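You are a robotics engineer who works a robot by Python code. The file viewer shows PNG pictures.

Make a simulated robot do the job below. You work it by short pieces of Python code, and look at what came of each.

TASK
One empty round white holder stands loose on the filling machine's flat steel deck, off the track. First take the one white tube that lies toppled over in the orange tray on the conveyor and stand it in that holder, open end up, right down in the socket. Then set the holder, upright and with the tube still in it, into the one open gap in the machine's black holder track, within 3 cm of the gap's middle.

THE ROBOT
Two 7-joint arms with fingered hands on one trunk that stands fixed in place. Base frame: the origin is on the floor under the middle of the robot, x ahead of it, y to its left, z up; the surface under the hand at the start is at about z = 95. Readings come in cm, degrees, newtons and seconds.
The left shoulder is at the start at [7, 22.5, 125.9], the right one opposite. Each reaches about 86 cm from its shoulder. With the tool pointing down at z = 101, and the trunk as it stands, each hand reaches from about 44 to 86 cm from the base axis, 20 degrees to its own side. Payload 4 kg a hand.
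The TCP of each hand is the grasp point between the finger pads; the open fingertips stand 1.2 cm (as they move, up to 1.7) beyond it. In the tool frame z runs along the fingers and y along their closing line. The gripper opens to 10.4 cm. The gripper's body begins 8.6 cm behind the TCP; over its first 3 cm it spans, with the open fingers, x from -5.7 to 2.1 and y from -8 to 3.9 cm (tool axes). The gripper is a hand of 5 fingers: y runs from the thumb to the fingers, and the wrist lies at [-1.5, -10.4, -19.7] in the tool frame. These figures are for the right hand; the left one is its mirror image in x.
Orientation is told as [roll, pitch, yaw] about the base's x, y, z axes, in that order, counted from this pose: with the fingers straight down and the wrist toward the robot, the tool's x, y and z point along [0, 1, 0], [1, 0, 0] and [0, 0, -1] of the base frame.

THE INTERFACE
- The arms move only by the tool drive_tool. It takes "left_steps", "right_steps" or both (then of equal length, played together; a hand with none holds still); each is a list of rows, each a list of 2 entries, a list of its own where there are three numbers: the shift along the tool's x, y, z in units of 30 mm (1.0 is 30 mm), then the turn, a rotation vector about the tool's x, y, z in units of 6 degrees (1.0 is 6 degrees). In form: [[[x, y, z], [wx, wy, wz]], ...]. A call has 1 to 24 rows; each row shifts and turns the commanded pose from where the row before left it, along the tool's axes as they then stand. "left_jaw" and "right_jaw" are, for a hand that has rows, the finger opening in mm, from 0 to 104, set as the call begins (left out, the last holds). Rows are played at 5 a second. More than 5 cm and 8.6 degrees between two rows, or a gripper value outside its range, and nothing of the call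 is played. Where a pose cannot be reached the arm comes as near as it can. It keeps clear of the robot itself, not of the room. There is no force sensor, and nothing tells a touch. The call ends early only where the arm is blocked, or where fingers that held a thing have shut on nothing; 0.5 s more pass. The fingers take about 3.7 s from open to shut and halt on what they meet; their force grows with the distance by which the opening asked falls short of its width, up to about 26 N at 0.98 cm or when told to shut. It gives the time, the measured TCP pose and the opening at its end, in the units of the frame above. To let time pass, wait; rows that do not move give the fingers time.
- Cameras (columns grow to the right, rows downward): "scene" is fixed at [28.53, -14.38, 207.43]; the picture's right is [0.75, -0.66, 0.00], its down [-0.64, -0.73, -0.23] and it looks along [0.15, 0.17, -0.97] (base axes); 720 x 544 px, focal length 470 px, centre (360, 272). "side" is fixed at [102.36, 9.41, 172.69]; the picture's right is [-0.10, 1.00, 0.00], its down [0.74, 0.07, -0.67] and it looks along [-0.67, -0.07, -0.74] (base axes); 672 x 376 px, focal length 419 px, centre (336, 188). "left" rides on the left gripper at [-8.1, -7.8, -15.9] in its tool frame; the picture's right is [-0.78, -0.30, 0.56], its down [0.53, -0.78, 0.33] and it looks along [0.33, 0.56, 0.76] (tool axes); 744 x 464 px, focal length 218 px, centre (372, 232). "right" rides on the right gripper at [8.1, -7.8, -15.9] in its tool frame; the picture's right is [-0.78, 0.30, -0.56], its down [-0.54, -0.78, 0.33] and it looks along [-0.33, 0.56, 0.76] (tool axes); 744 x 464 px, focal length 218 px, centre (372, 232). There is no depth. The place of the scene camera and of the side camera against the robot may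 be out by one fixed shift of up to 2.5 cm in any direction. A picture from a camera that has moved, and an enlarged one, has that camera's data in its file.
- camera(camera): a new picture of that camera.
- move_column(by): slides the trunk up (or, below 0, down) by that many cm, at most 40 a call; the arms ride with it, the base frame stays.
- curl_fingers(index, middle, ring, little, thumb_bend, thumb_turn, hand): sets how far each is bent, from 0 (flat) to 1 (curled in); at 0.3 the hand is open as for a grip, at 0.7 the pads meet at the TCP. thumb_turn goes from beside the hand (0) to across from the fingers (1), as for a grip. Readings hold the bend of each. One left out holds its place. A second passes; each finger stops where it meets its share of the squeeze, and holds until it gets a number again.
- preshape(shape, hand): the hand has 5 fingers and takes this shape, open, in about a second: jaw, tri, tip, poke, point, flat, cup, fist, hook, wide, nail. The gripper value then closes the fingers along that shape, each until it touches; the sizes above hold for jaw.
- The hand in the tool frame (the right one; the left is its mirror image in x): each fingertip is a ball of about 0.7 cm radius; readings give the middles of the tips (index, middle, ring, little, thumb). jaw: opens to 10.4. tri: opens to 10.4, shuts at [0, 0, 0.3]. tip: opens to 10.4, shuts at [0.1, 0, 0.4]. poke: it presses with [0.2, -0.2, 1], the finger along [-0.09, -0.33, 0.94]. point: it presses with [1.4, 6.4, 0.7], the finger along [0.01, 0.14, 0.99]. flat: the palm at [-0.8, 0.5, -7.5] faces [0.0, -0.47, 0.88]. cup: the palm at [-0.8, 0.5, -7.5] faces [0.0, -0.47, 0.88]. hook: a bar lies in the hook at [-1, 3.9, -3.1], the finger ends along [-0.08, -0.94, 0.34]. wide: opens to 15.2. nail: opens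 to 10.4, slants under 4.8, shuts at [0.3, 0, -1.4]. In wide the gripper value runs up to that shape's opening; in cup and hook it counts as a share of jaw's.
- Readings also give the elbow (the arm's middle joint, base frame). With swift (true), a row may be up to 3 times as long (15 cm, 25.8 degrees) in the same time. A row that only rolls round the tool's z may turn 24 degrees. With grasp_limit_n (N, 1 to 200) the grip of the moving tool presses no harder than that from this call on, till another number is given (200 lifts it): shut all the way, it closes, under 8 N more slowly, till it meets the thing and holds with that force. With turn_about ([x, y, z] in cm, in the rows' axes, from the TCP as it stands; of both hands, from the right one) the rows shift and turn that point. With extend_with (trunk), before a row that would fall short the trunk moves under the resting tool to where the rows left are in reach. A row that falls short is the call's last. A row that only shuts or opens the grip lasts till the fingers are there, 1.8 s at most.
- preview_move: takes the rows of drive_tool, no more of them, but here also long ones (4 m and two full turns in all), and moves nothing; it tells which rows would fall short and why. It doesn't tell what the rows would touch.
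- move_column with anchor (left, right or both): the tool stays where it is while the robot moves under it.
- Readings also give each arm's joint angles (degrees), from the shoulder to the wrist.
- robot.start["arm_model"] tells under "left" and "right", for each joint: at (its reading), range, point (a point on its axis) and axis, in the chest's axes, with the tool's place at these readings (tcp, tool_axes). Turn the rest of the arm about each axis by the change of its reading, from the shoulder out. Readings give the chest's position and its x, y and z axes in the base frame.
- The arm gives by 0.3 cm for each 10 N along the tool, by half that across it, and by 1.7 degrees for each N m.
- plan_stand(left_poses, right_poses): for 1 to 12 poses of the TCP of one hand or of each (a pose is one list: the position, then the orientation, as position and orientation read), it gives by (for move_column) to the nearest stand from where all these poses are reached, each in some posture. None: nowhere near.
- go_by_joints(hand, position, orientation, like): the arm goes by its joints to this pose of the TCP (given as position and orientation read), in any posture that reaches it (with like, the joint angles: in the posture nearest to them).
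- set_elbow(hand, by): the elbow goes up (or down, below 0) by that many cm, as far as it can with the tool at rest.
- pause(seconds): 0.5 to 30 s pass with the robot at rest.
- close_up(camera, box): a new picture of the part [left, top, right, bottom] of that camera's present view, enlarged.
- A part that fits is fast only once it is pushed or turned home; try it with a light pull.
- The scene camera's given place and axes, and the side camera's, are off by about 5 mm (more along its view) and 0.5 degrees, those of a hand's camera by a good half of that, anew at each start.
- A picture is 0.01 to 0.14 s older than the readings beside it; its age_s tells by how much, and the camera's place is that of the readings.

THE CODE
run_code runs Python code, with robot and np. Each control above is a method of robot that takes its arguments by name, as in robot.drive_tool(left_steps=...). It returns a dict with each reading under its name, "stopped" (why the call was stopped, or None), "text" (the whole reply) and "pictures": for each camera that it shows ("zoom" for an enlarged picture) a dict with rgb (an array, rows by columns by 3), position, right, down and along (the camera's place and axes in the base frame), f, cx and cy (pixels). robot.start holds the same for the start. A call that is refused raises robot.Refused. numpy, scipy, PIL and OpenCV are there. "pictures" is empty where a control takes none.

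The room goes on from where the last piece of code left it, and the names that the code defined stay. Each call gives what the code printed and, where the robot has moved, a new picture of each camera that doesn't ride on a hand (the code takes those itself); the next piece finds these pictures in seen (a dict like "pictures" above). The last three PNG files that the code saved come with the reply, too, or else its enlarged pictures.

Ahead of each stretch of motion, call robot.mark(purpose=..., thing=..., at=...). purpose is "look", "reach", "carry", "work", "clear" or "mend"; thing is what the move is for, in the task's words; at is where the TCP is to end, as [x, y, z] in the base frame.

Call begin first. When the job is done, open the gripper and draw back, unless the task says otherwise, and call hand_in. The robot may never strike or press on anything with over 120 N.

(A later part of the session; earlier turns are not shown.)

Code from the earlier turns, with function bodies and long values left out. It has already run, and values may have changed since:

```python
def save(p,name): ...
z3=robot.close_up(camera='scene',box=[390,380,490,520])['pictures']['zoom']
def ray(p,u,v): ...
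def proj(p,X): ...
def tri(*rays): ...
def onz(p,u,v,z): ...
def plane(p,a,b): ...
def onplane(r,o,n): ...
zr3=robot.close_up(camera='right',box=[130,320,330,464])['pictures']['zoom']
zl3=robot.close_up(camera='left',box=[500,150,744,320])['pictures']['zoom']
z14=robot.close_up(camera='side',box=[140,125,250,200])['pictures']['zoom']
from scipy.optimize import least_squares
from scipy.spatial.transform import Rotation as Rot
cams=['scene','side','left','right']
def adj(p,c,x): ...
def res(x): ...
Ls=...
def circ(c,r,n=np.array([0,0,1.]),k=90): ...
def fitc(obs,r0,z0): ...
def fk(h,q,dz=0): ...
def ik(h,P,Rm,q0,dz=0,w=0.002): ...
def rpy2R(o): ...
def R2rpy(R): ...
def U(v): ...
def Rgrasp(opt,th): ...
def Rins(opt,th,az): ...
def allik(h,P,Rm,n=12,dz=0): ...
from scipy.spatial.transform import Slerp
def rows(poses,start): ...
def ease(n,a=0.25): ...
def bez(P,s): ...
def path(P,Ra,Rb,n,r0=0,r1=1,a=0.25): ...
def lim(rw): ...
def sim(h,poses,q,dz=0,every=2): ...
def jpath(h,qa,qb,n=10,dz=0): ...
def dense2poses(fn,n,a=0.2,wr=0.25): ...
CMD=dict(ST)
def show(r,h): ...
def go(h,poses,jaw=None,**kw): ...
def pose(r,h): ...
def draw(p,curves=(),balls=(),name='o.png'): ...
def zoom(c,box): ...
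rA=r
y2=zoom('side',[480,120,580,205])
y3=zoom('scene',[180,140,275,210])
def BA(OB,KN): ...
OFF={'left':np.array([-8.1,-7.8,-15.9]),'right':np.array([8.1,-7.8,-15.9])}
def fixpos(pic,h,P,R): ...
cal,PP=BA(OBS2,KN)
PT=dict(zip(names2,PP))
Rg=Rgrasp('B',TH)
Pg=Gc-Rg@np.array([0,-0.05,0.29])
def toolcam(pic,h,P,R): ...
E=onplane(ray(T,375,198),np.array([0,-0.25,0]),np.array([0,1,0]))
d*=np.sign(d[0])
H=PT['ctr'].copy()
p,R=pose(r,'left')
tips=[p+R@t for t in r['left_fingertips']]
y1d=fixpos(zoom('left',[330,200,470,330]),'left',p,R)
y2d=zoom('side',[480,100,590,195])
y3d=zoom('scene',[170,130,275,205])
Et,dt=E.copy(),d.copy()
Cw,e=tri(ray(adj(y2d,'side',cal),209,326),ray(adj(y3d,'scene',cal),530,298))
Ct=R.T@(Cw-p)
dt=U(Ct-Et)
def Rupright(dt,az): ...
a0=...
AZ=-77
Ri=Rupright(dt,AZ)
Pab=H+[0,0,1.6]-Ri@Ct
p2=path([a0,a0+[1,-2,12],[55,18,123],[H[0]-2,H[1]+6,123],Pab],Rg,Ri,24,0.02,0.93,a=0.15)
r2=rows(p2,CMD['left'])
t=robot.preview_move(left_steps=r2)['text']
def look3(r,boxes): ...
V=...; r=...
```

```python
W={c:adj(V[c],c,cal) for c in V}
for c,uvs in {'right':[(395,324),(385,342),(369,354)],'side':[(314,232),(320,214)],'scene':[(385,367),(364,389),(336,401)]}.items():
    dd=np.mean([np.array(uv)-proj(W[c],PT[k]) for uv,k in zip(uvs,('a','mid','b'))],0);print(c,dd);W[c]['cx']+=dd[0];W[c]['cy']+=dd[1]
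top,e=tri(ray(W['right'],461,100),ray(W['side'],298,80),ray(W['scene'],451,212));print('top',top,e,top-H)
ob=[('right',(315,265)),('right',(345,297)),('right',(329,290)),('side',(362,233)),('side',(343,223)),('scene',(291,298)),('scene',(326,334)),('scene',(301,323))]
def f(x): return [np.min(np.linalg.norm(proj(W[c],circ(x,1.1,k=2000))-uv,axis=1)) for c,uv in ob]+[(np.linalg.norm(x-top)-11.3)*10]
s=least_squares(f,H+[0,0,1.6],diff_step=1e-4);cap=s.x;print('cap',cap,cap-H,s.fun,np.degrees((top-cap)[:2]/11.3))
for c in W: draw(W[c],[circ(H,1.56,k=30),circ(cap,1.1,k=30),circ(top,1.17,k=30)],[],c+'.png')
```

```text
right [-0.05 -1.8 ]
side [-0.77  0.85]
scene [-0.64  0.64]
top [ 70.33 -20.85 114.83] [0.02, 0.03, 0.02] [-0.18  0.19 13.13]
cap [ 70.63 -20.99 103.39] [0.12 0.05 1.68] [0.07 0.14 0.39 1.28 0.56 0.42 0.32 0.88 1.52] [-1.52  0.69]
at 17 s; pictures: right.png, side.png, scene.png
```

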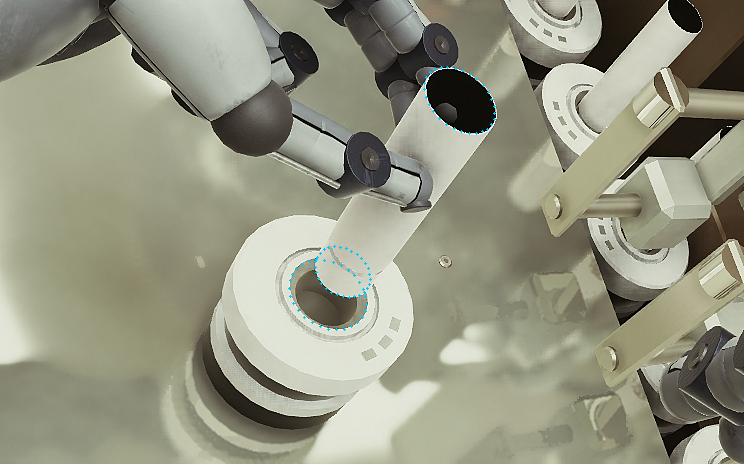

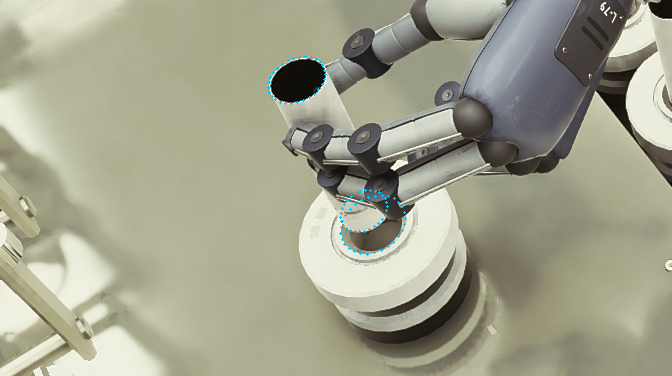

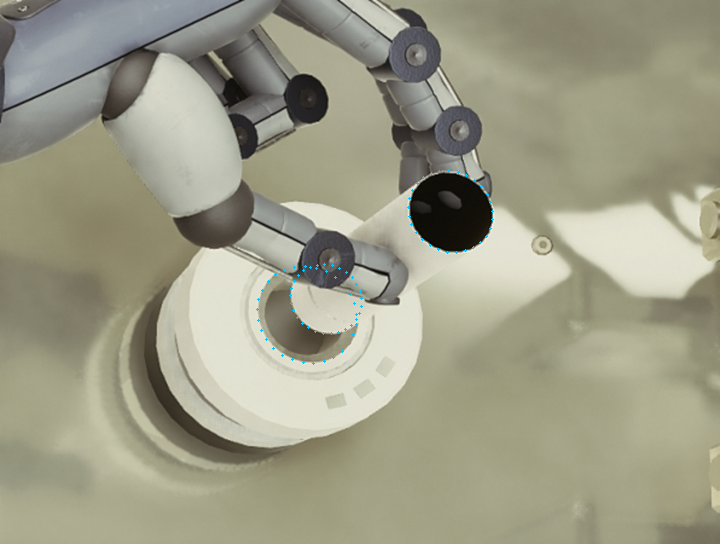

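```python
v=U(cap-top);axr=np.cross(v,[0,0,-1]);dR=Rot.from_rotvec(axr).as_matrix()
pc,Rc=CMD['left'];Ri2=dR@Rc
def tcp_for(capz): return np.array([H[0],H[1],capz])+dR@(pc-cap)
S=Slerp([0,1],Rot.from_matrix([Rc,Ri2]))
zs=cap[2]+(H[2]-2.3-cap[2])*ease(10,0.3)
ps=[]
for i,zz in enumerate(zs):
    k=min(1,(i+1)/3);ps.append(((pc+[0,0,zz-cap[2]])*(1-k)+tcp_for(zz)*k,S(k).as_matrix()))
robot.mark(purpose='carry',thing='white tube into the loose holder',at=[float(x) for x in ps[-1][0]])
r=go('left',ps)
V=look3(r,{'right':[255,135,375,230],'side':[105,240,245,345],'scene':[475,235,570,310]})
```

```text
t 19.0 stopped None
  position [70.85, -20.67, 108.25]
  orientation [-72.3, 2.0, 12.9]
  grip_width 1.75
  bend [0.65, 0.65, 1.0, 1.0, 0.61, 1.0]
  fingertips [[-0.9, 1.37, 0.46], [0.84, 1.48, 0.44], [2.48, -0.5, -6.5], [3.7, -0.59, -6.95], [-0.08, -1.97, 0.29]]
  joint angles [73.3, 1.2, -85.7, 59.7, 13.0, -21.7, 144.8]
  elbow [38.66, 21.25, 116.25]
  chest [0.05, 0.02, 125.89]
  aimed [ 70.7  -20.64 108.14] [-72.29   2.03  13.02]
at 19 s; pictures: scene, side, right.png, side.png, scene.png
```

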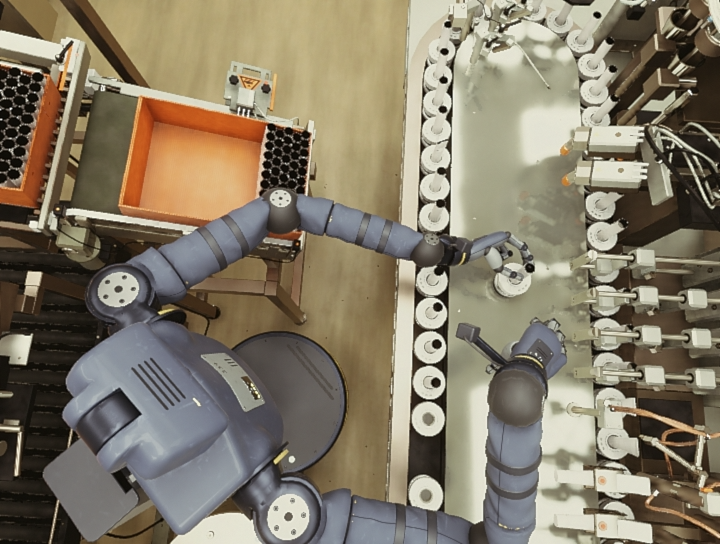

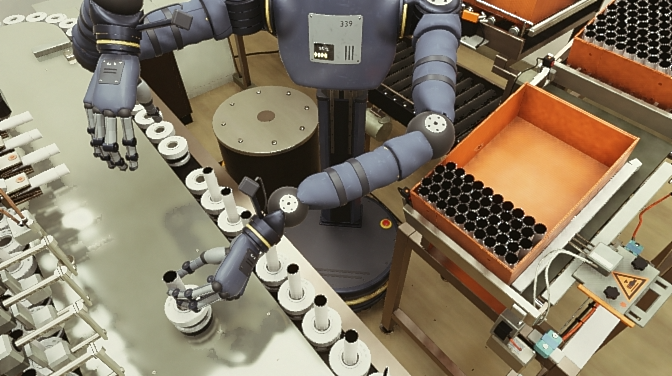

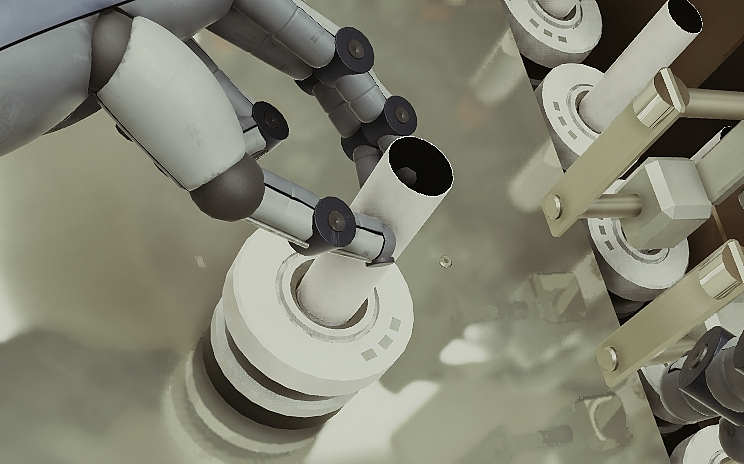

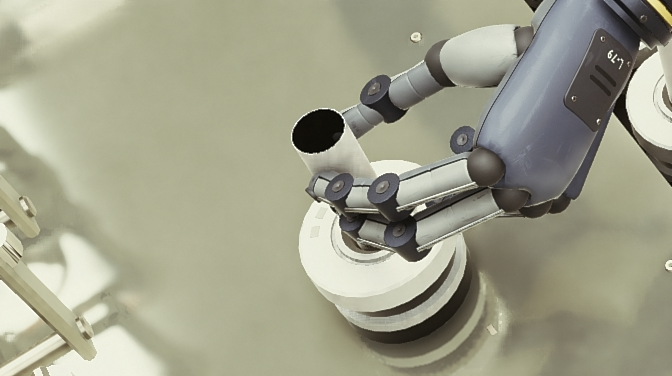

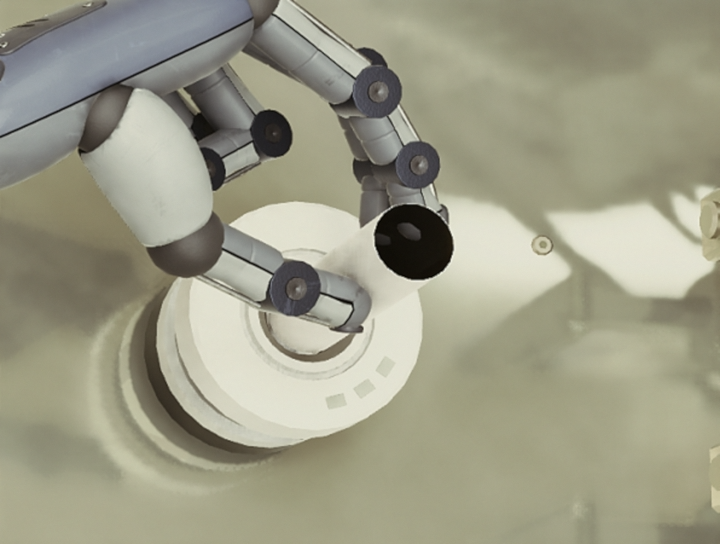

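```python
top2,e=tri(ray(W['right'],421,166),ray(W['side'],319,130),ray(W['scene'],414,242));print('top',top2,e,top2-H,'track tube',PT['t1']-PT['n1'])
gap=(PT['n1']+PT['n2'])/2;print(gap,np.linalg.norm(PT['n1']-PT['n2']))
def Rhold(phi,yaw): return rpy2R([phi,0,yaw])
qr0=np.array(r['right_joint angles'])
for phi in (32,):
  print(Rhold(phi,0).T@[0,0,1])
  for yaw in (-20,0,20,40,60,80):
    RR=Rhold(phi,yaw);q,e=ik('right',H,RR,qr0);print('pick',yaw,q.round(0),round(e,2),'el',fk('right',q)[2][3],'wr',H+RR@[-1.5,-10.4,-19.7],'cam',H+RR@OFF['right'])
  q=qr0
  for yaw in (0,20,40,60,80,90):
    RR=Rhold(phi,yaw);q,e=ik('right',gap,RR,q);print('gap',yaw,q.round(0),round(e,2),'el',fk('right',q)[2][3],'wr',gap+RR@[-1.5,-10.4,-19.7],'cam',gap+RR@OFF['right'])
m1=zoom('scene',[540,230,720,440]);m2=zoom('side',[0,170,170,376]);m3=fixpos(zoom('right',[320,110,470,290]),'right',*pose(r,'right'))
```

```text
top [ 70.6  -21.01 111.03] [0.04, 0.06, 0.03] [0.09 0.03 9.33] track tube [5.79 5.77 9.49]
[ 29.19 -37.04  94.91] 16.03274268504938
[ 0.53  0.   -0.85]
pick -20 [  54.   38.  -46.   82. -133.   58. -118.] 0.0 el [ 29.38 -41.87 111.26] wr [ 56.73 -28.49 117.61] cam [ 62.65 -19.84 119.48]
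pick 0 [  57.   36.  -43.   70. -110.   57. -153.] 0.0 el [ 30.62 -40.97 112.07] wr [ 60.11 -32.76 117.61] cam [ 62.71 -22.6  119.48]
pick 20 [  66.   38.  -57.   64.  -90.   58. -171.] 3.68 el [ 32.01 -41.59 115.88] wr [ 64.74 -35.61 117.61] cam [ 63.71 -25.17 119.48]
pick 40 [  68.   39.  -60.   71.  -90.   63. -171.] 11.57 el [ 32.11 -41.96 116.87] wr [ 70.07 -36.7  117.61] cam [ 65.53 -27.25 119.48]
pick 60 [  70.   39.  -62.   78.  -90.   68. -171.] 19.47 el [ 32.53 -41.79 117.73] wr [ 75.45 -35.91 117.61] cam [ 67.96 -28.58 119.48]
pick 80 [  71.   37.  -62.   83.  -90.   76. -171.] 27.29 el [ 33.21 -40.99 118.07] wr [ 80.23 -33.32 117.61] cam [ 70.69 -29.   119.48]
gap 0 [  23.  114.  -80.  126. -140.  -16. -109.] 0.0 el [  2.68 -53.39 137.02] wr [ 18.79 -48.75 110.82] cam [ 21.39 -38.6  112.69]
gap 20 [  -0.  114.  -57.  117. -162.  -30.  -94.] 0.0 el [  8.13 -53.35 137.84] wr [ 23.42 -51.6  110.82] cam [ 22.39 -41.17 112.69]
gap 40 [ -28.  120.  -34.  110. -163.  -45. -102.] 0.0 el [ 15.73 -51.59 139.03] wr [ 28.75 -52.7  110.82] cam [ 24.21 -43.25 112.69]
gap 60 [ -45.  131.  -23.  103. -163.  -56. -111.] 0.0 el [ 22.96 -48.04 139.56] wr [ 34.13 -51.9  110.82] cam [ 26.64 -44.57 112.69]
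gap 80 [ -54.  143.  -20.  100. -163.  -64. -123.] 0.0 el [ 29.17 -42.84 139.6 ] wr [ 38.92 -49.32 110.82] cam [ 29.37 -44.99 112.69]
gap 90 [ -58.  146.  -20.   98. -163.  -66. -130.] 2.02 el [ 30.74 -41.54 138.79] wr [ 40.9  -47.44 110.82] cam [ 30.74 -44.84 112.69]
at 19 s; pictures: 073_zoom.png, 074_zoom.png, 075_zoom.png
```

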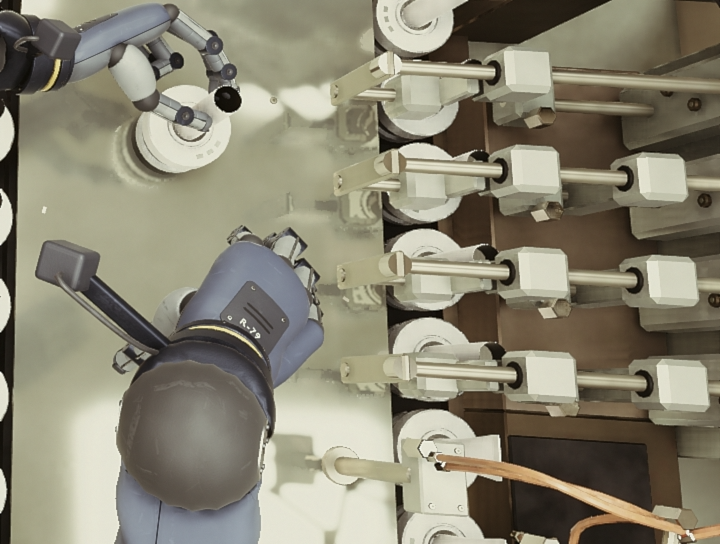

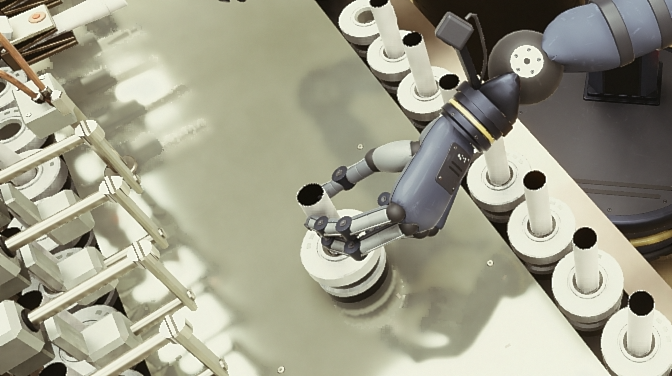

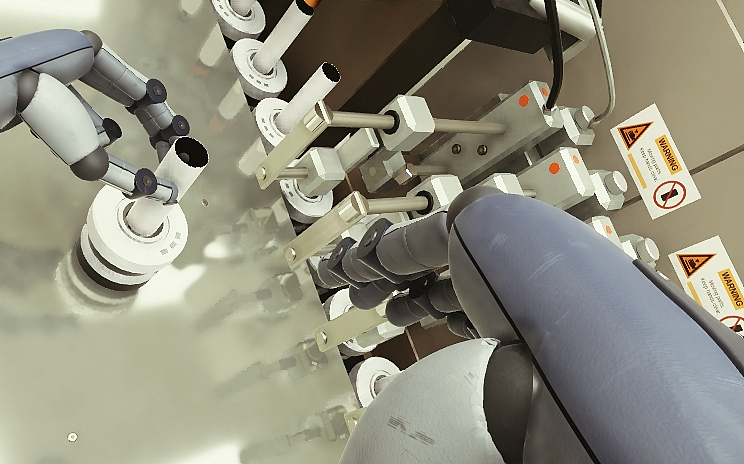

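```python
pA,RA=pose(rA,'left');pN,RN=pose(r,'left')
def tl(X,pp,RR): return RR.T@(X[0]-pp),X[1]
Y2,Y3=adj(y2,'side',cal),adj(y3,'scene',cal)
print('little PIP face',tl(tri(ray(Y3,408,250),ray(Y2,238,183)),pA,RA))
print('ring PIP face',tl(tri(ray(Y3,362,285),ray(Y2,220,187)),pA,RA))
print('mid PIP face',tl(tri(ray(Y3,278,378),ray(Y2,200,118)),pA,RA))
print('mid DIP face',tl(tri(ray(Y3,306,387),ray(Y2,202,168)),pA,RA))
for nm,a_,b_ in [('ring joint',(271,132),(270,120)),('idx PIP',(377,91),(355,48)),('idx DIP',(418,164),(402,115)),('thumb IP',(296,287),(337,221)),('thumb MCP',(186,240),(228,185))]:
    print(nm,tl(tri(ray(W['scene'],*a_),ray(W['right'],*b_)),pN,RN))
M1,M2,M3=adj(m1,'scene',cal),adj(m2,'side',cal),adj(m3,'right',cal)
for nm,a_,b_ in [('lev1 low',(335,97),(262,173)),('lev1 top',(388,68),(318,116)),('lev2 low',(338,184),(291,254)),('lev2 top',(392,163),(353,208))]:
    print(nm,tri(ray(M1,*a_),ray(M3,*b_)))
td=U((PT['t5']-PT['t1'])*[1,1,0]);tn=np.array([td[1],-td[0],0])
for k,v in Ls.items():
    A=[];b=[]
    for c,p_,(u1,u2) in zip(cams,[z3,z14,zl3,zr3],v):
        o,n=plane(adj(p_,c,cal),u1,u2);A.append([n@tn,n[2]]);b.append(n@(o-(gap+td*(30 if c=='left' else 8))))
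    A=np.array(A);b=np.array(b);x=np.linalg.lstsq(A,b,rcond=None)[0];print(k,x,A@x-b)
for yaw in (10,85):
    print(yaw)
    for q in allik('right',gap,Rhold(30,yaw),n=10): print('  ',q.round(0),fk('right',q)[2][3])
g1=zoom('scene',[330,400,620,544]);g2=zoom('side',[0,0,260,180])
```

```text
little PIP face (array([ 5.01,  1.42, -4.31]), [0.24, 0.24])
ring PIP face (array([ 3.66,  2.27, -2.74]), [0.21, 0.21])
mid PIP face (array([ 1.64,  5.51, -3.6 ]), [0.07, 0.07])
mid DIP face (array([ 1.51,  4.57, -0.81]), [0.11, 0.11])
ring joint (array([ 2.22,  1.72, -3.86]), [0.01, 0.01])
idx PIP (array([-1.93,  2.82, -3.67]), [0.01, 0.01])
idx DIP (array([-1.69,  2.08, -1.21]), [0.03, 0.03])
thumb IP (array([-0.85, -2.99, -1.89]), [0.03, 0.03])
thumb MCP (array([-0.11, -3.8 , -5.22]), [0.02, 0.02])
lev1 low (array([ 81.85, -27.46, 102.09]), [0.26, 0.26])
lev1 top (array([ 82.79, -27.73, 110.16]), [0.2, 0.2])
lev2 low (array([ 76.66, -33.21, 101.38]), [0.14, 0.14])
lev2 top (array([ 77.35, -33.54, 109.72]), [0.05, 0.05])
deck [4.16 0.2 ] [-0.14 -0.06  0.07  0.02]
rin [-3.7  -5.23] [ 0.1   0.06 -0.08  0.03]
rout [-7.75 -4.89] [-0.05 -0.05  0.05 -0.05]
10
   [  10.  115.  -68.  123. -152.  -21. -101.] [  5.47 -53.27 138.01]
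   [  67.  113. -106.  123.  -42.   24.  142.] [ -3.75 -53.57 129.86]
   [ 32. 112. -82. 123.  -1.  19. 105.] [  1.49 -53.79 135.22]
   [ -18.   18.   52.  123. -104.  103.  166.] [ -1.54 -34.35  96.25]
   [ 169.   60.  124.  123. -127.  -29. -123.] [ 10.95 -51.89 140.61]
   [ 44. 112. -90. 123. 163. -20. -60.] [ -0.39 -53.86 133.55]
   [  4. 116. -64. 123.  37.  23.  71.] [  6.92 -52.97 138.84]
   [ 118.  130. -132.  123.  102.  -53.  -13.] [ -9.93 -48.9  115.31]
85
   [  -1.   54.    6.  100.  102. -114.  -55.] [  8.67 -49.47 106.85]
   [-48. 125.  -5. 100. -13.  62.  79.] [ 22.02 -49.81 136.96]
   [ 80. -10. 106. 100.  78. 114.  10.] [ 39.21 -18.6  119.92]
   [  91.   84. -118.  100.  131.  -79.  -72.] [ 12.42 -55.12 125.09]
at 19 s; pictures: 076_zoom.png, 077_zoom.png
```

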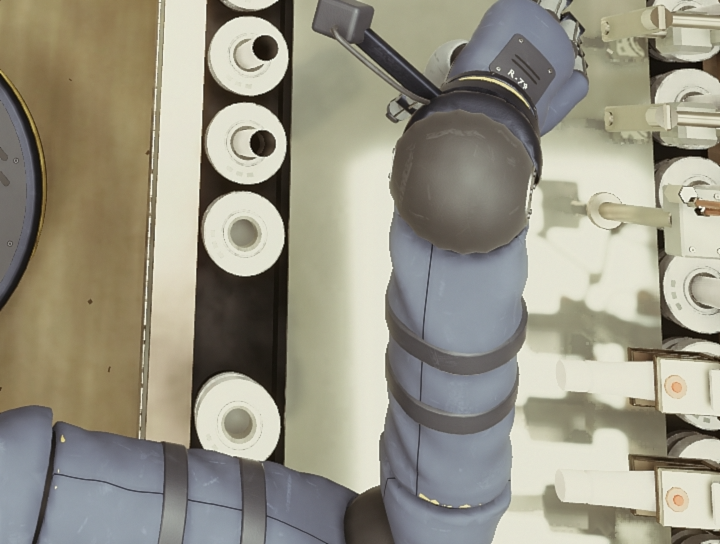

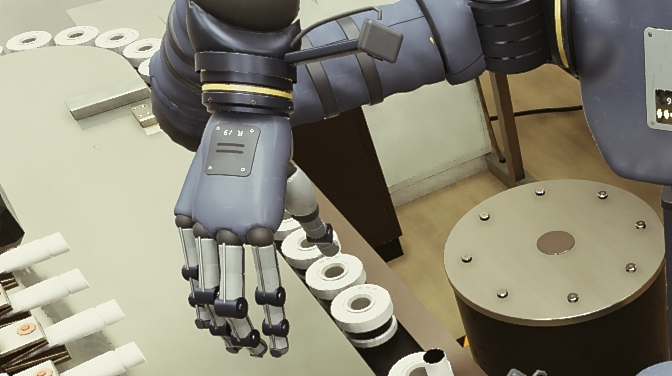

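```python
pc,Rc=CMD['left'];Pend=np.array([64.,2.,118.])
p3=[(pc,Rc)]*3+path([pc,pc-Rc[:,2]*8,Pend],Rc,Rc,13,a=0.35)
t=robot.preview_move(left_steps=rows(p3,CMD['left']))['text'];print(t,lim(rows(p3,CMD['left'])))
if t.startswith('every'):
    robot.mark(purpose='clear',thing='white tube',at=[float(x) for x in Pend])
    r=go('left',p3,jaw=60)
    V=look3(r,{'right':[255,135,375,230],'side':[105,240,245,345],'scene':[475,235,570,310]})
```

```text
every row is in reach
left fingertips at the last pose, as now bent (base frame): [[65.6, 1.7, 118.8], [65.4, 2.2, 117.1], [62.0, 8.7, 117.7], [61.6, 9.5, 116.8], [62.3, 1.3, 118.2]] (np.float64(3.2569174019746976), np.float64(0.0))
t 23.6 stopped None
  position [63.86, 1.92, 118.18]
  orientation [-72.3, 2.2, 13.0]
  grip_width 6.02
  bend [0.47, 0.47, 0.95, 0.96, 0.47, 1.0]
  fingertips [[-0.91, 3.69, 0.36], [0.74, 3.75, 0.31], [2.53, -0.67, -5.52], [3.63, -0.82, -6.2], [0.02, -3.84, 0.31]]
  joint angles [87.6, 44.1, -92.0, 103.4, 30.1, -23.4, 141.5]
  elbow [32.08, 44.04, 124.96]
  chest [0.04, 0.03, 125.88]
  aimed [ 64.   2. 118.] [-72.29   2.03  13.02]
at 24 s; pictures: scene, side, right.png, side.png, scene.png
```

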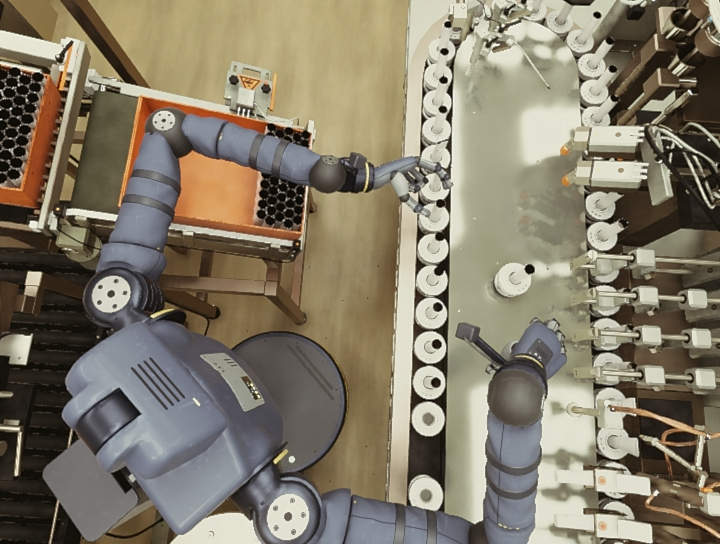

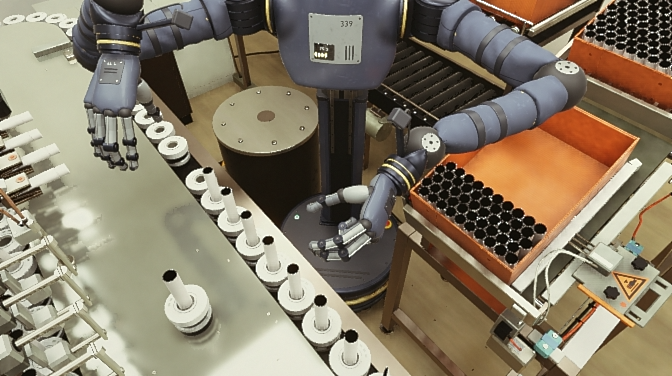

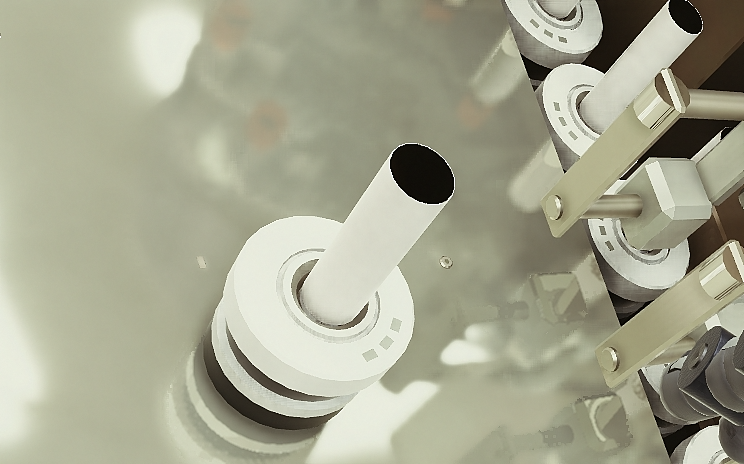

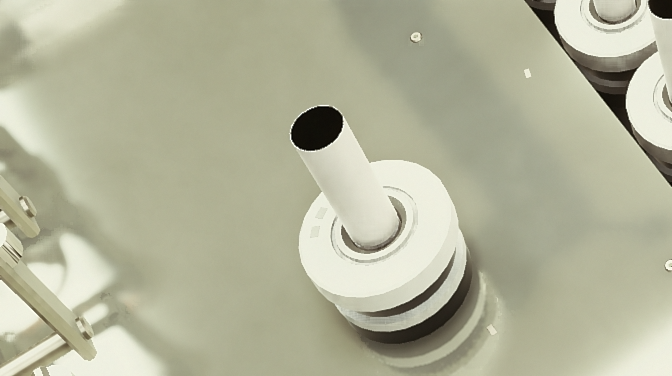

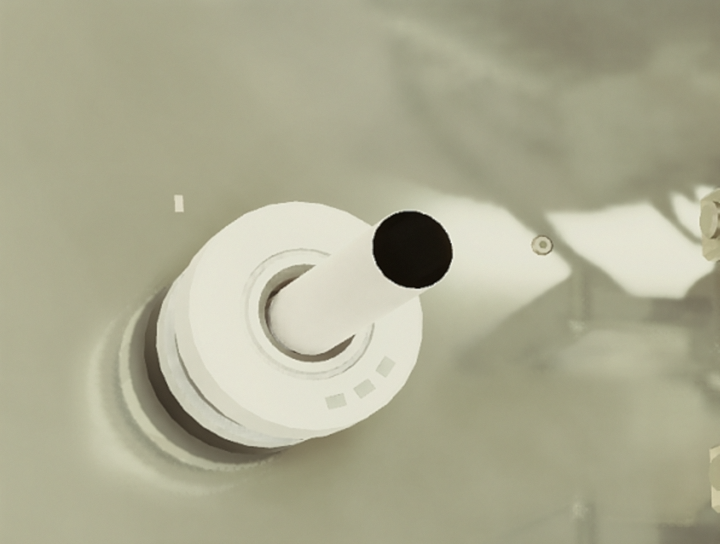

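```python
top3,e=tri(ray(W['right'],422,173),ray(W['side'],317,128),ray(W['scene'],413,249));print('top',top3-H,e)
PHI=25
Rh=Rhold(PHI,-3);Rgap=Rhold(PHI,12)
pin=np.array([0.05,0,0.3])
Ph=H-[0,0,0.8]-Rh@pin;Pgap=gap-[0,0,0.8]-Rgap@pin
a0,Ra=CMD['right']
Ppre=Ph+[0,-0.3,3]
p4=path([a0,[63,-28,122],[Ph[0],Ph[1]-4,115],Ppre],Ra,Rh,15,0,0.8,a=0.3)
def dtube(X):
    zc_=np.clip(X[2],H[2],top3[2]);return np.linalg.norm(X-[H[0],H[1],zc_])-1.17
for pp,RR in p4: print(pp,R2rpy(RR),[round(dtube(pp+RR@np.array(t)),1) for t in ([.3,5.8,.3],[0,-5.9,.2],[1.3,4.5,-8],[2.1,0,-9],[-1,2,-3],[-1,-.7,-5])])
print(lim(rows(p4,CMD['right'])))
p5=path([Ph+[0,0,2],Ph+[-10,-16,3],Pgap+[12,-6,11],Pgap+[0,0,8.5]],Rh,Rgap,10,a=0.01)
seq=p4[2::3]+[(Ph,Rh),(Ph+[0,0,2],Rh)]+p5+[(Pgap+[0,0,4],Rgap),(Pgap,Rgap),(Pgap+[0,0,5],Rgap),(Pgap+[3,-6,18],Rgap)]
sim('right',seq,np.array(r['right_joint angles']),every=1)
print(robot.preview_move(right_steps=rows(seq,CMD['right']))['text'])
```

```text
top [-0.04 -0.12  9.24] [0.04, 0.05, 0.02]
[ 53.33 -28.26 123.8 ] [ 0.53 -0.01 -0.06] [np.float64(17.1), np.float64(26.1), np.float64(24.0), np.float64(27.1), np.float64(22.3), np.float64(25.4)]
[ 54.44 -28.21 123.55] [ 1.69 -0.04 -0.2 ] [np.float64(16.3), np.float64(25.0), np.float64(23.3), np.float64(26.3), np.float64(21.4), np.float64(24.5)]
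[ 56.09 -28.1  123.08] [ 3.46 -0.08 -0.41] [np.float64(15.0), np.float64(23.4), np.float64(22.2), np.float64(25.1), np.float64(20.0), np.float64(23.1)]
[ 58.22 -27.87 122.3 ] [ 5.85 -0.12 -0.7 ] [np.float64(13.3), np.float64(21.2), np.float64(20.7), np.float64(23.4), np.float64(18.2), np.float64(21.2)]
[ 60.55 -27.51 121.18] [ 8.65 -0.15 -1.03] [np.float64(11.3), np.float64(18.6), np.float64(19.0), np.float64(21.4), np.float64(16.1), np.float64(19.0)]
[ 62.68 -27.04 119.83] [11.44 -0.16 -1.37] [np.float64(9.4), np.float64(16.1), np.float64(17.3), np.float64(19.4), np.float64(13.9), np.float64(16.8)]
[ 64.6  -26.49 118.25] [14.23 -0.16 -1.71] [np.float64(7.7), np.float64(13.6), np.float64(15.5), np.float64(17.3), np.float64(11.8), np.float64(14.5)]
[ 66.29 -25.85 116.46] [17.02 -0.14 -2.05] [np.float64(6.1), np.float64(11.1), np.float64(13.7), np.float64(15.1), np.float64(9.6), np.float64(12.1)]
[ 67.72 -25.13 114.46] [19.81 -0.11 -2.38] [np.float64(4.8), np.float64(8.9), np.float64(11.8), np.float64(12.8), np.float64(7.4), np.float64(9.8)]
[ 68.88 -24.34 112.25] [22.6  -0.06 -2.72] [np.float64(4.2), np.float64(7.0), np.float64(9.8), np.float64(10.4), np.float64(5.4), np.float64(7.4)]
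[ 69.74 -23.49 109.84] [25. -0. -3.] [np.float64(4.4), np.float64(5.8), np.float64(7.9), np.float64(7.9), np.float64(3.8), np.float64(5.2)]
[ 70.23 -22.71 107.61] [25. -0. -3.] [np.float64(4.6), np.float64(5.1), np.float64(6.2), np.float64(5.6), np.float64(3.1), np.float64(3.7)]
[ 70.43 -22.11 105.88] [25. -0. -3.] [np.float64(4.7), np.float64(4.8), np.float64(5.0), np.float64(3.8), np.float64(2.6), np.float64(3.0)]
[ 70.49 -21.7  104.71] [25. -0. -3.] [np.float64(4.7), np.float64(4.7), np.float64(4.4), np.float64(2.6), np.float64(2.3), np.float64(2.6)]
[ 70.5  -21.52 104.15] [25. -0. -3.] [np.float64(4.6), np.float64(4.7), np.float64(4.2), np.float64(2.1), np.float64(2.2), np.float64(2.4)]
(np.float64(2.698220789605632), np.float64(2.8109940285923267))
0 [ 56.09 -28.1  123.08] [ 3.46 -0.08 -0.41] [  81.   53.  -46.  103. -113.   98. -140.] 0.0 [ 27.9  -48.02 123.89]
1 [ 62.68 -27.04 119.83] [11.44 -0.16 -1.37] [  77.   48.  -46.   91. -114.   87. -143.] 0.0 [ 29.92 -45.96 121.94]
2 [ 67.72 -25.13 114.46] [19.81 -0.11 -2.38] [  71.   43.  -46.   81. -115.   76. -144.] 0.0 [ 31.22 -43.87 119.  ]
3 [ 70.23 -22.71 107.61] [25. -0. -3.] [  64.   39.  -46.   75. -116.   66. -145.] 0.0 [ 31.48 -42.11 115.57]
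4 [ 70.5  -21.52 104.15] [25. -0. -3.] [  61.   37.  -47.   74. -118.   62. -145.] 0.0 [ 31.35 -41.41 114.08]
5 [ 70.5  -21.22 101.15] [25.  0. -3.] [  59.   37.  -48.   73. -119.   59. -145.] 0.0 [ 30.95 -41.11 112.85]
6 [ 70.5  -21.22 103.15] [25.  0. -3.] [  60.   37.  -47.   74. -118.   61. -144.] 0.0 [ 31.26 -41.25 113.64]
7 [ 67.24 -25.71 103.46] [25.   0.  -1.5] [  56.   45.  -44.   81. -113.   61. -148.] 0.0 [ 27.91 -45.   113.76]
8 [ 63.52 -29.6  103.75] [25.  0.  0.] [  52.   54.  -41.   87. -106.   61. -152.] 0.0 [ 24.09 -48.32 114.38]
9 [ 59.44 -32.86 104.  ] [25.   0.   1.5] [  46.   62.  -39.   93.  -99.   59. -155.] 0.0 [ 19.85 -51.21 115.75]
10 [ 55.11 -35.49 104.2 ] [25.  0.  3.] [  40.   72.  -36.   98.  -91.   54. -159.] 0.0 [ 15.29 -53.61 118.37]
11 [ 50.61 -37.46 104.32] [25.   0.   4.5] [  33.   84.  -37.  104.  -80.   46. -165.] 0.0 [ 10.79 -55.23 122.99]
12 [ 46.06 -38.78 104.33] [25.  0.  6.] [ 122.   95. -127.  109.  -75.   46. -171.] 0.07 [  6.31 -55.54 124.12]
13 [ 41.54 -39.42 104.22] [25.   0.   7.5] [ 158.  118. -145.  115.  -90.   71. -171.] 0.26 [  3.02 -52.18 111.86]
14 [ 37.16 -39.39 103.95] [25.  0.  9.] [ 151.  124. -135.  122.  -90.   76. -171.] 1.28 [ -0.25 -50.72 110.24]
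15 [ 33.03 -38.65 103.51] [25.   0.  10.5] [ 147.  130. -129.  128.  -90.   81. -171.] 2.19 [ -2.94 -48.85 108.54]
16 [ 29.22 -37.21 102.86] [25.  0. 12.] [ 145.  136. -125.  134.  -90.   86. -171.] 2.96 [ -5.   -46.57 106.64]
17 [ 29.22 -37.21  98.36] [25.  0. 12.] [ 102.  121. -118.  135.  -90.   45. -171.] 4.06 [ -7.78 -51.84 121.81]
18 [ 29.22 -37.21  94.36] [25.  0. 12.] [  46.  111.  -90.  132.  -90.    9. -171.] 3.9 [ -0.15 -54.08 132.83]
19 [ 29.22 -37.21  99.36] [25.  0. 12.] [ 114.  124. -121.  135.  -90.   55. -171.] 3.95 [ -8.3  -50.8  118.08]
20 [ 32.22 -43.21 112.36] [25.  0. 12.] [ 169.  129. -122.  119.  -83.  107. -171.] 1.22 [  4.3  -49.3  106.72]
right hand would fall short: row 15, 16, 17, 18, 19, 20, 21 (row 15: joint 7 at its end (1 is at the shoulder); short by 2.8 cm and 1.0 degrees; another posture of the arm reaches the last pose; with extend_with the robot looks for a place from which the rows are in reach)
right fingertips at the last pose, as now bent (base frame): [[37.8, -41.4, 112.4], [38.2, -42.8, 111.6], [38.6, -44.5, 111.2], [38.8, -46.6, 112.3], [26.5, -44.4, 112.2]]
at 24 s; pictures: scene, side
```

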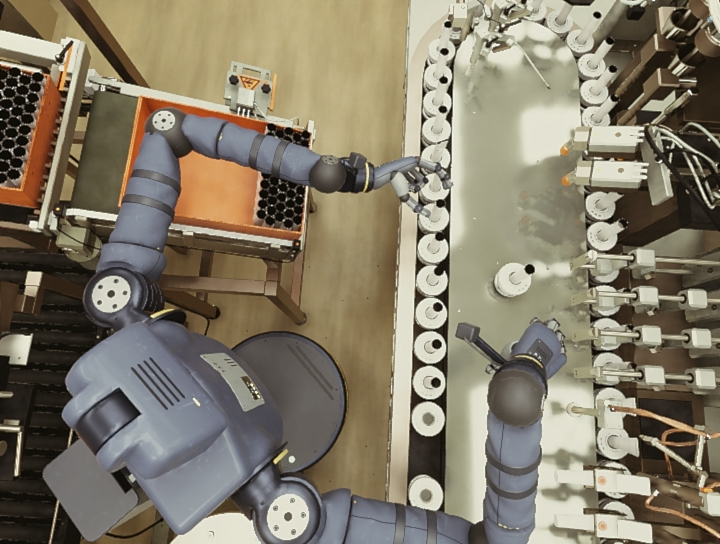

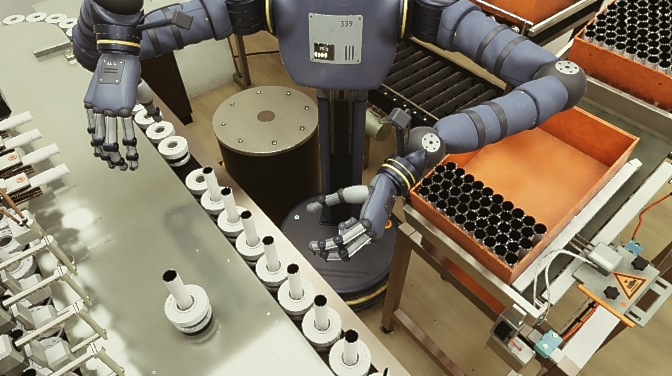

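```python
def ikfree(h,P,Rm,q0,dz,ez):
    def f(q):
        p,R,pts=fk(h,q,dz);return np.r_[p-P,Rot.from_matrix(R@Rm.T).as_rotvec()*30,(pts[3][2]-(125.9+dz+ez))*.5,0.0005*(q-q0)]
    s=least_squares(f,q0,max_nfev=80);return s.x,np.linalg.norm(s.fun[:7])
for dz in (-20,-15,-10,-5,0,8,16):
    for ez in (-15,-8,0,6,12):
        q,e=ikfree('right',Pgap,Rgap,np.array([90,115,-105,130,-80,45,-180.]),dz,ez)
        print(dz,ez,q.round(0),round(e,2),fk('right',q,dz)[2][3])
print(robot.plan_stand(right_poses=[list(map(float,np.r_[Ph,R2rpy(Rh)])),list(map(float,np.r_[Pgap,R2rpy(Rgap)]))])['text'])
```

```text
-20 -15 [ 147.  125. -109.  131.  -73.   93. -165.] 0.0 [ -2.08 -50.56  90.9 ]
-20 -8 [ 120.  122.  -94.  131.  -66.   78. -171.] 0.0 [ -6.73 -51.54  97.9 ]
-20 0 [  91.  123.  -79.  131.  -57.   64. -179.] 0.0 [ -9.42 -51.26 105.9 ]
-20 6 [  73.  126.  -69.  131.  -49.   54. -187.] 0.0 [-10.01 -50.28 111.9 ]
-20 12 [  56.  131.  -62.  131.  -37.   46. -198.] 0.0 [ -9.4  -48.67 117.9 ]
-15 -15 [ 138.  130. -112.  132.  -77.   84. -173.] 0.0 [ -5.78 -49.08  95.9 ]
-15 -8 [ 116.  126. -102.  132.  -71.   70. -177.] 0.0 [ -8.76 -50.5  102.9 ]
-15 0 [  90.  124.  -89.  132.  -62.   56. -184.] 0.0 [ -9.97 -50.94 110.9 ]
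-15 6 [  71.  125.  -79.  132.  -52.   46. -192.] 0.0 [ -9.54 -50.56 116.9 ]
-15 12 [  53.  128.  -70.  132.  -38.   38. -205.] 0.0 [ -7.91 -49.54 122.9 ]
-10 -15 [ 132.  133. -118.  131.  -81.   77. -180.] 0.0 [ -8.13 -47.83 100.9 ]
-10 -8 [ 113.  127. -111.  131.  -75.   63. -183.] 0.0 [ -9.81 -49.88 107.9 ]
-10 0 [  89.  124.  -99.  131.  -65.   48. -189.] 0.0 [ -9.66 -51.12 115.9 ]
-10 6 [  69.  123.  -88.  131.  -55.   38. -198.] 0.0 [ -8.19 -51.32 121.9 ]
-10 12 [  47.  125.  -76.  131.  -36.   29. -214.] 0.0 [ -5.36 -50.8  127.9 ]
-5 -15 [ 129.  135. -126.  129.  -85.   69. -186.] 0.0 [ -9.46 -46.98 105.9 ]
-5 -8 [ 112.  128. -121.  129.  -79.   55. -188.] 0.0 [-10.01 -49.76 112.9 ]
-5 0 [  88.  121. -109.  129.  -68.   40. -195.] 0.0 [ -8.48 -51.78 120.9 ]
-5 6 [  64.  119.  -95.  129.  -53.   29. -206.] 0.0 [ -5.78 -52.46 126.9 ]
-5 12 [  36.  119.  -78.  129.  -22.   20. -233.] 0.0 [ -1.34 -52.22 132.9 ]
0 -15 [ 128.  136. -134.  125.  -88.   62. -192.] 0.0 [ -9.96 -46.64 110.9 ]
0 -8 [ 112.  126. -131.  125.  -80.   47. -193.] 0.0 [ -9.37 -50.14 117.9 ]
0 0 [  86.  117. -118.  125.  -66.   30. -201.] 0.0 [ -6.27 -52.84 125.9 ]
0 6 [  55.  112.  -97.  125.  -42.   19. -221.] 0.0 [ -1.97 -53.81 131.9 ]
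0 12 [  12.  115.  -68.  125.   26.   16. -283.] 0.0 [  5.09 -53.3  137.9 ]
8 -15 [ 129.  133. -149.  116.  -89.   49. -201.] 0.0 [ -9.13 -47.2  118.9 ]
8 -8 [ 115.  120. -148.  116.  -77.   33. -204.] 0.0 [ -6.41 -51.69 125.9 ]
8 0 [  79.  104. -129.  116.  -39.   14. -232.] 0.0 [  0.26 -54.91 133.9 ]
8 6 [ -14.  104.  -51.  116.  234.  -18. -495.] 0.01 [  9.72 -54.93 139.89]
8 12 [ -53.  124.  -32.  117.  -95.  -42. -153.] 1.44 [ 22.02 -50.4  143.38]
16 -15 [ 134.  128. -167.  104.  -81.   35. -213.] 0.0 [ -6.02 -48.97 126.9 ]
16 -8 [ 128.  109. -178.  104.  -48.   17. -233.] 0.0 [ -0.03 -53.83 133.9 ]
16 0 [ 102.   73. -180.  104.   75.   30. -333.] 0.0 [ 16.63 -54.14 141.9 ]
16 6 [ 104.   61. -192.  106.  -92.  -42. -156.] 2.37 [ 22.75 -51.51 143.76]
16 12 [ -72.  120.  -16.  108.  -92.  -41. -156.] 4.99 [ 22.98 -51.26 145.16]
by: 0.0
at 24 s; pictures: scene, side
```

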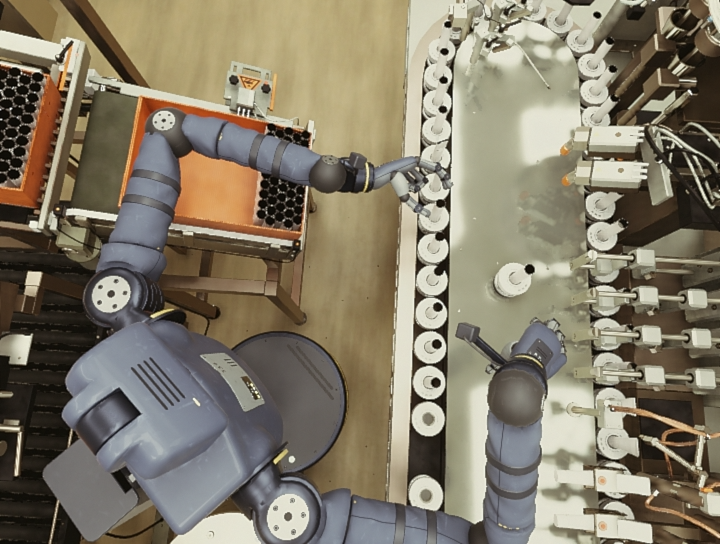

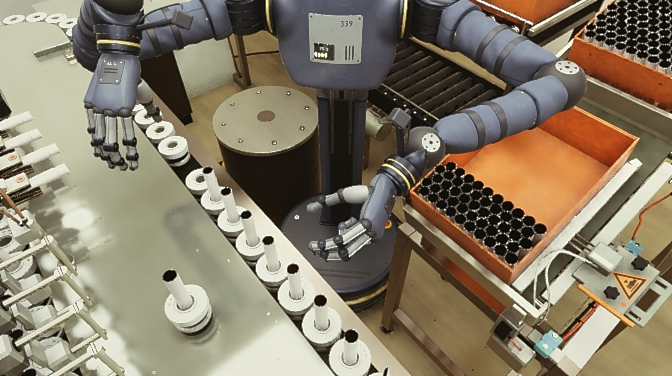

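```python
qa=np.array([60,37,-47,74,-118,61,-144.]);qb,e=ik('right',Pgap+[0,0,8.5],Rgap,np.array([0,118,-58,128,-145,-20,-112.]));print(e)
jpath('right',qa,qb)
def carry(mid_yaw,mid_phi,ctrl,n=14,endyaw=12,pw=1.5):
    out=[]
    for s in np.linspace(0,1,n+1)[1:]:
        b=np.sin(np.pi*s**pw)
        out.append((bez(ctrl,s),Rhold(PHI+mid_phi*b,-3+(endyaw+3)*s+mid_yaw*b)))
    return out
pre=p4[4::5]+[(Ph,Rh),(Ph+[0,0,2],Rh)]
for nm,ctrl in {'low':[Ph+[0,0,2],Ph+[-10,-16,3],Pgap+[12,-6,11],Pgap+[0,0,8.5]],'high':[Ph+[0,0,2],Ph+[-5,-10,16],Pgap+[8,-2,22],Pgap+[0,0,8.5]],'wide':[Ph+[0,0,2],Ph+[-12,-16,3],Pgap+[8,-14,10],Pgap+[0,0,8.5]]}.items():
  for my in (-40,-20,0,15):
    seq=pre+carry(my,0,ctrl)+[(Pgap+[0,0,4],Rgap),(Pgap,Rgap),(Pgap+[0,0,5],Rgap)]
    print(nm,my,robot.preview_move(right_steps=rows(seq,CMD['right']))['text'].split('\n')[0][:190])
Rb=Rhold(PHI,-102);Pb=gap-[0,0,.8]-Rb@pin
seq=pre+carry(0,0,[Ph+[0,0,2],Ph+[-10,-16,3],Pb+[12,-6,11],Pb+[0,0,8.5]],endyaw=-102)+[(Pb+[0,0,4],Rb),(Pb,Rb)]
print(robot.preview_move(right_steps=rows(seq,CMD['right']))['text'])
for dz in (10,18):
    for ez in (-20,-12,-6,0):
        q,e=ikfree('right',Pb,Rb,np.array([60,80,-70,130,-130,90,-60.]),dz,ez)
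        print(dz,ez,q.round(0),round(e,2),fk('right',q,dz)[2][3])
```

```text
0.00024191836747576478
0.0 [ 70.38 -21.2  102.91] [25.55  0.68 -3.39] z [ 0.01  0.43 -0.9 ] [  60.   37.  -47.   74. -118.   61. -144.] el [ 31.21 -41.22 113.51] wr [ 59.56 -30.44 120.18]
0.1 [ 69.16 -28.13 100.37] [24.05 -3.94 -9.18] z [ 0.13  0.39 -0.91] [  54.   47.  -48.   80. -120.   52. -140.] el [ 27.01 -45.51 113.21] wr [ 56.19 -35.56 117.01]
0.2 [ 66.73 -34.11  98.66] [ 22.38  -8.43 -12.63] z [ 0.22  0.34 -0.91] [  49.   56.  -49.   85. -123.   43. -136.] el [ 22.51 -49.16 114.04] wr [ 52.17 -39.97 114.6 ]
0.3 [ 63.39 -38.86  97.73] [ 20.59 -12.37 -13.73] z [ 0.28  0.29 -0.91] [  43.   66.  -51.   91. -125.   34. -132.] el [ 18.02 -52.05 115.99] wr [ 47.76 -43.63 113.  ]
0.4 [ 59.39 -42.2   97.44] [ 18.79 -15.32 -12.67] z [ 0.31  0.26 -0.91] [  38.   76.  -52.   97. -128.   26. -128.] el [ 13.83 -54.12 119.01] wr [ 43.17 -46.52 112.22]
0.5 [ 54.95 -44.12  97.64] [ 17.22 -16.85  -9.85] z [ 0.32  0.24 -0.91] [  32.   85.  -53.  102. -130.   17. -124.] el [ 10.22 -55.29 122.95] wr [ 38.6  -48.66 112.22]
0.6 [ 50.18 -44.69  98.17] [ 16.23 -16.69  -5.81] z [ 0.3   0.25 -0.92] [  26.   95.  -54.  108. -132.    8. -120.] el [  7.42 -55.55 127.59] wr [ 34.23 -50.06 112.9 ]
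0.7 [ 45.17 -44.09  98.94] [ 16.27 -14.77  -1.19] z [ 0.25  0.28 -0.93] [  21.  105.  -56.  114. -135.   -1. -116.] el [  5.59 -54.87 132.67] wr [ 30.2  -50.75 114.17]
0.8 [ 39.95 -42.5   99.94] [ 17.66 -11.19   3.5 ] z [ 0.17  0.31 -0.93] [  15.  114.  -57.  119. -137.  -10. -112.] el [  4.83 -53.29 137.89] wr [ 26.62 -50.75 115.9 ]
0.9 [ 34.6  -40.15 101.22] [20.57 -6.17  7.93] z [ 0.05  0.36 -0.93] [  10.  124.  -58.  125. -140.  -19. -108.] el [  5.15 -50.83 142.94] wr [ 23.55 -50.1  117.93]
1.0 [ 29.22 -37.21 102.86] [25. -0. 12.] z [-0.09  0.41 -0.91] [   4.  134.  -59.  131. -142.  -27. -104.] el [  6.47 -47.58 147.51] wr [ 21.02 -48.87 120.1 ]
low -40 every row is in reach
low -20 right hand would fall short: row 18, 19, 20, 21, 22 (row 18: joint 7 at its end (1 is at the shoulder); short by 0.5 cm and 1.0 degrees; another posture of the arm reaches the last pose; wit
low 0 right hand would fall short: row 16, 17, 18, 19, 20, 21, 22 (row 16: joint 7 at its end (1 is at the shoulder); short by 2.7 cm and 1.0 degrees; another posture of the arm reaches the last p
low 15 right hand would fall short: row 11, 12, 13, 14, 15, 16, 17, 18, 19, 20, 21, 22 (row 11: joint 7 at its end (1 is at the shoulder); short by 2.8 cm and 3.0 degrees; another posture of the ar
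high -40 right hand would fall short: row 19, 20, 21, 22 (row 19: joint 7 at its end (1 is at the shoulder); short by 2.1 cm and 9.0 degrees; another posture of the arm reaches the last pose; with ex
high -20 right hand would fall short: row 19, 20, 21, 22 (row 19: joint 7 at its end (1 is at the shoulder); short by 2.9 cm and 6.0 degrees; another posture of the arm reaches the last pose; with ex
high 0 right hand would fall short: row 18, 19, 20, 21, 22 (row 18: joint 7 at its end (1 is at the shoulder); short by 1.2 cm and 0.0 degrees; another posture of the arm reaches the last pose; wit
high 15 right hand would fall short: row 15, 16, 17, 18, 19, 20, 21, 22 (row 15: joint 7 at its end (1 is at the shoulder); short by 2.0 cm and 0.0 degrees; another posture of the arm reaches the la
wide -40 every row is in reach
wide -20 right hand would fall short: row 18, 19, 20, 21, 22 (row 18: joint 7 at its end (1 is at the shoulder); short by 1.6 cm and 4.0 degrees; another posture of the arm reaches the last pose; wit
wide 0 right hand would fall short: row 14, 15, 16, 17, 18, 19, 20, 21, 22 (row 14: joint 7 at its end (1 is at the shoulder); short by 3.2 cm and 2.0 degrees; another posture of the arm reaches th
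wide 15 right hand would fall short: row 10, 11, 12, 13, 14, 15, 16, 17, 18, 19, 20, 21, 22 (row 10: joint 7 at its end (1 is at the shoulder); short by 0.7 cm and 1.0 degrees; another posture of th
right hand would fall short: row 16, 17, 18, 19, 20, 21 (row 16: joint 4 at its end (1 is at the shoulder); short by 2.8 cm and 6.0 degrees; the last pose is in reach with the trunk moved by 5.0 cm; with extend_with the robot looks for a place from which the rows are in reach)
right fingertips at the last pose, as now bent (base frame): [[28.5, -42.8, 94.4], [27.0, -42.6, 93.6], [25.4, -42.3, 93.2], [23.3, -41.6, 94.3], [30.4, -31.3, 94.3]]
10 -20 [ -19.   53.  -31.  134. -188.  109.  -23.] 0.0 [  1.96 -48.35 115.9 ]
10 -12 [  32.   68.  -91.  134. -168.  108.    9.] 0.0 [ 14.52 -52.37 123.9 ]
10 -6 [  76.   57. -142.  134. -154.  100.   31.] 0.0 [ 24.81 -49.68 129.9 ]
10 0 [  94.   27. -171.  134. -141.   81.   60.] 0.0 [ 36.59 -37.16 135.9 ]
18 -20 [-185.  124.  126.  120. -186.  101.   -8.] 0.0 [  6.39 -48.82 123.9 ]
18 -12 [  58.   54. -131.  120. -160.   96.   30.] 0.0 [ 23.98 -48.18 131.9 ]
18 -6 [  82.    9. -179.  120. -138.   67.   74.] 0.25 [ 38.98 -27.49 137.48]
18 0 [  85.    9. -179.  121. -137.   65.   73.] 2.77 [ 39.25 -27.77 139.26]
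at 24 s; pictures: scene, side
```

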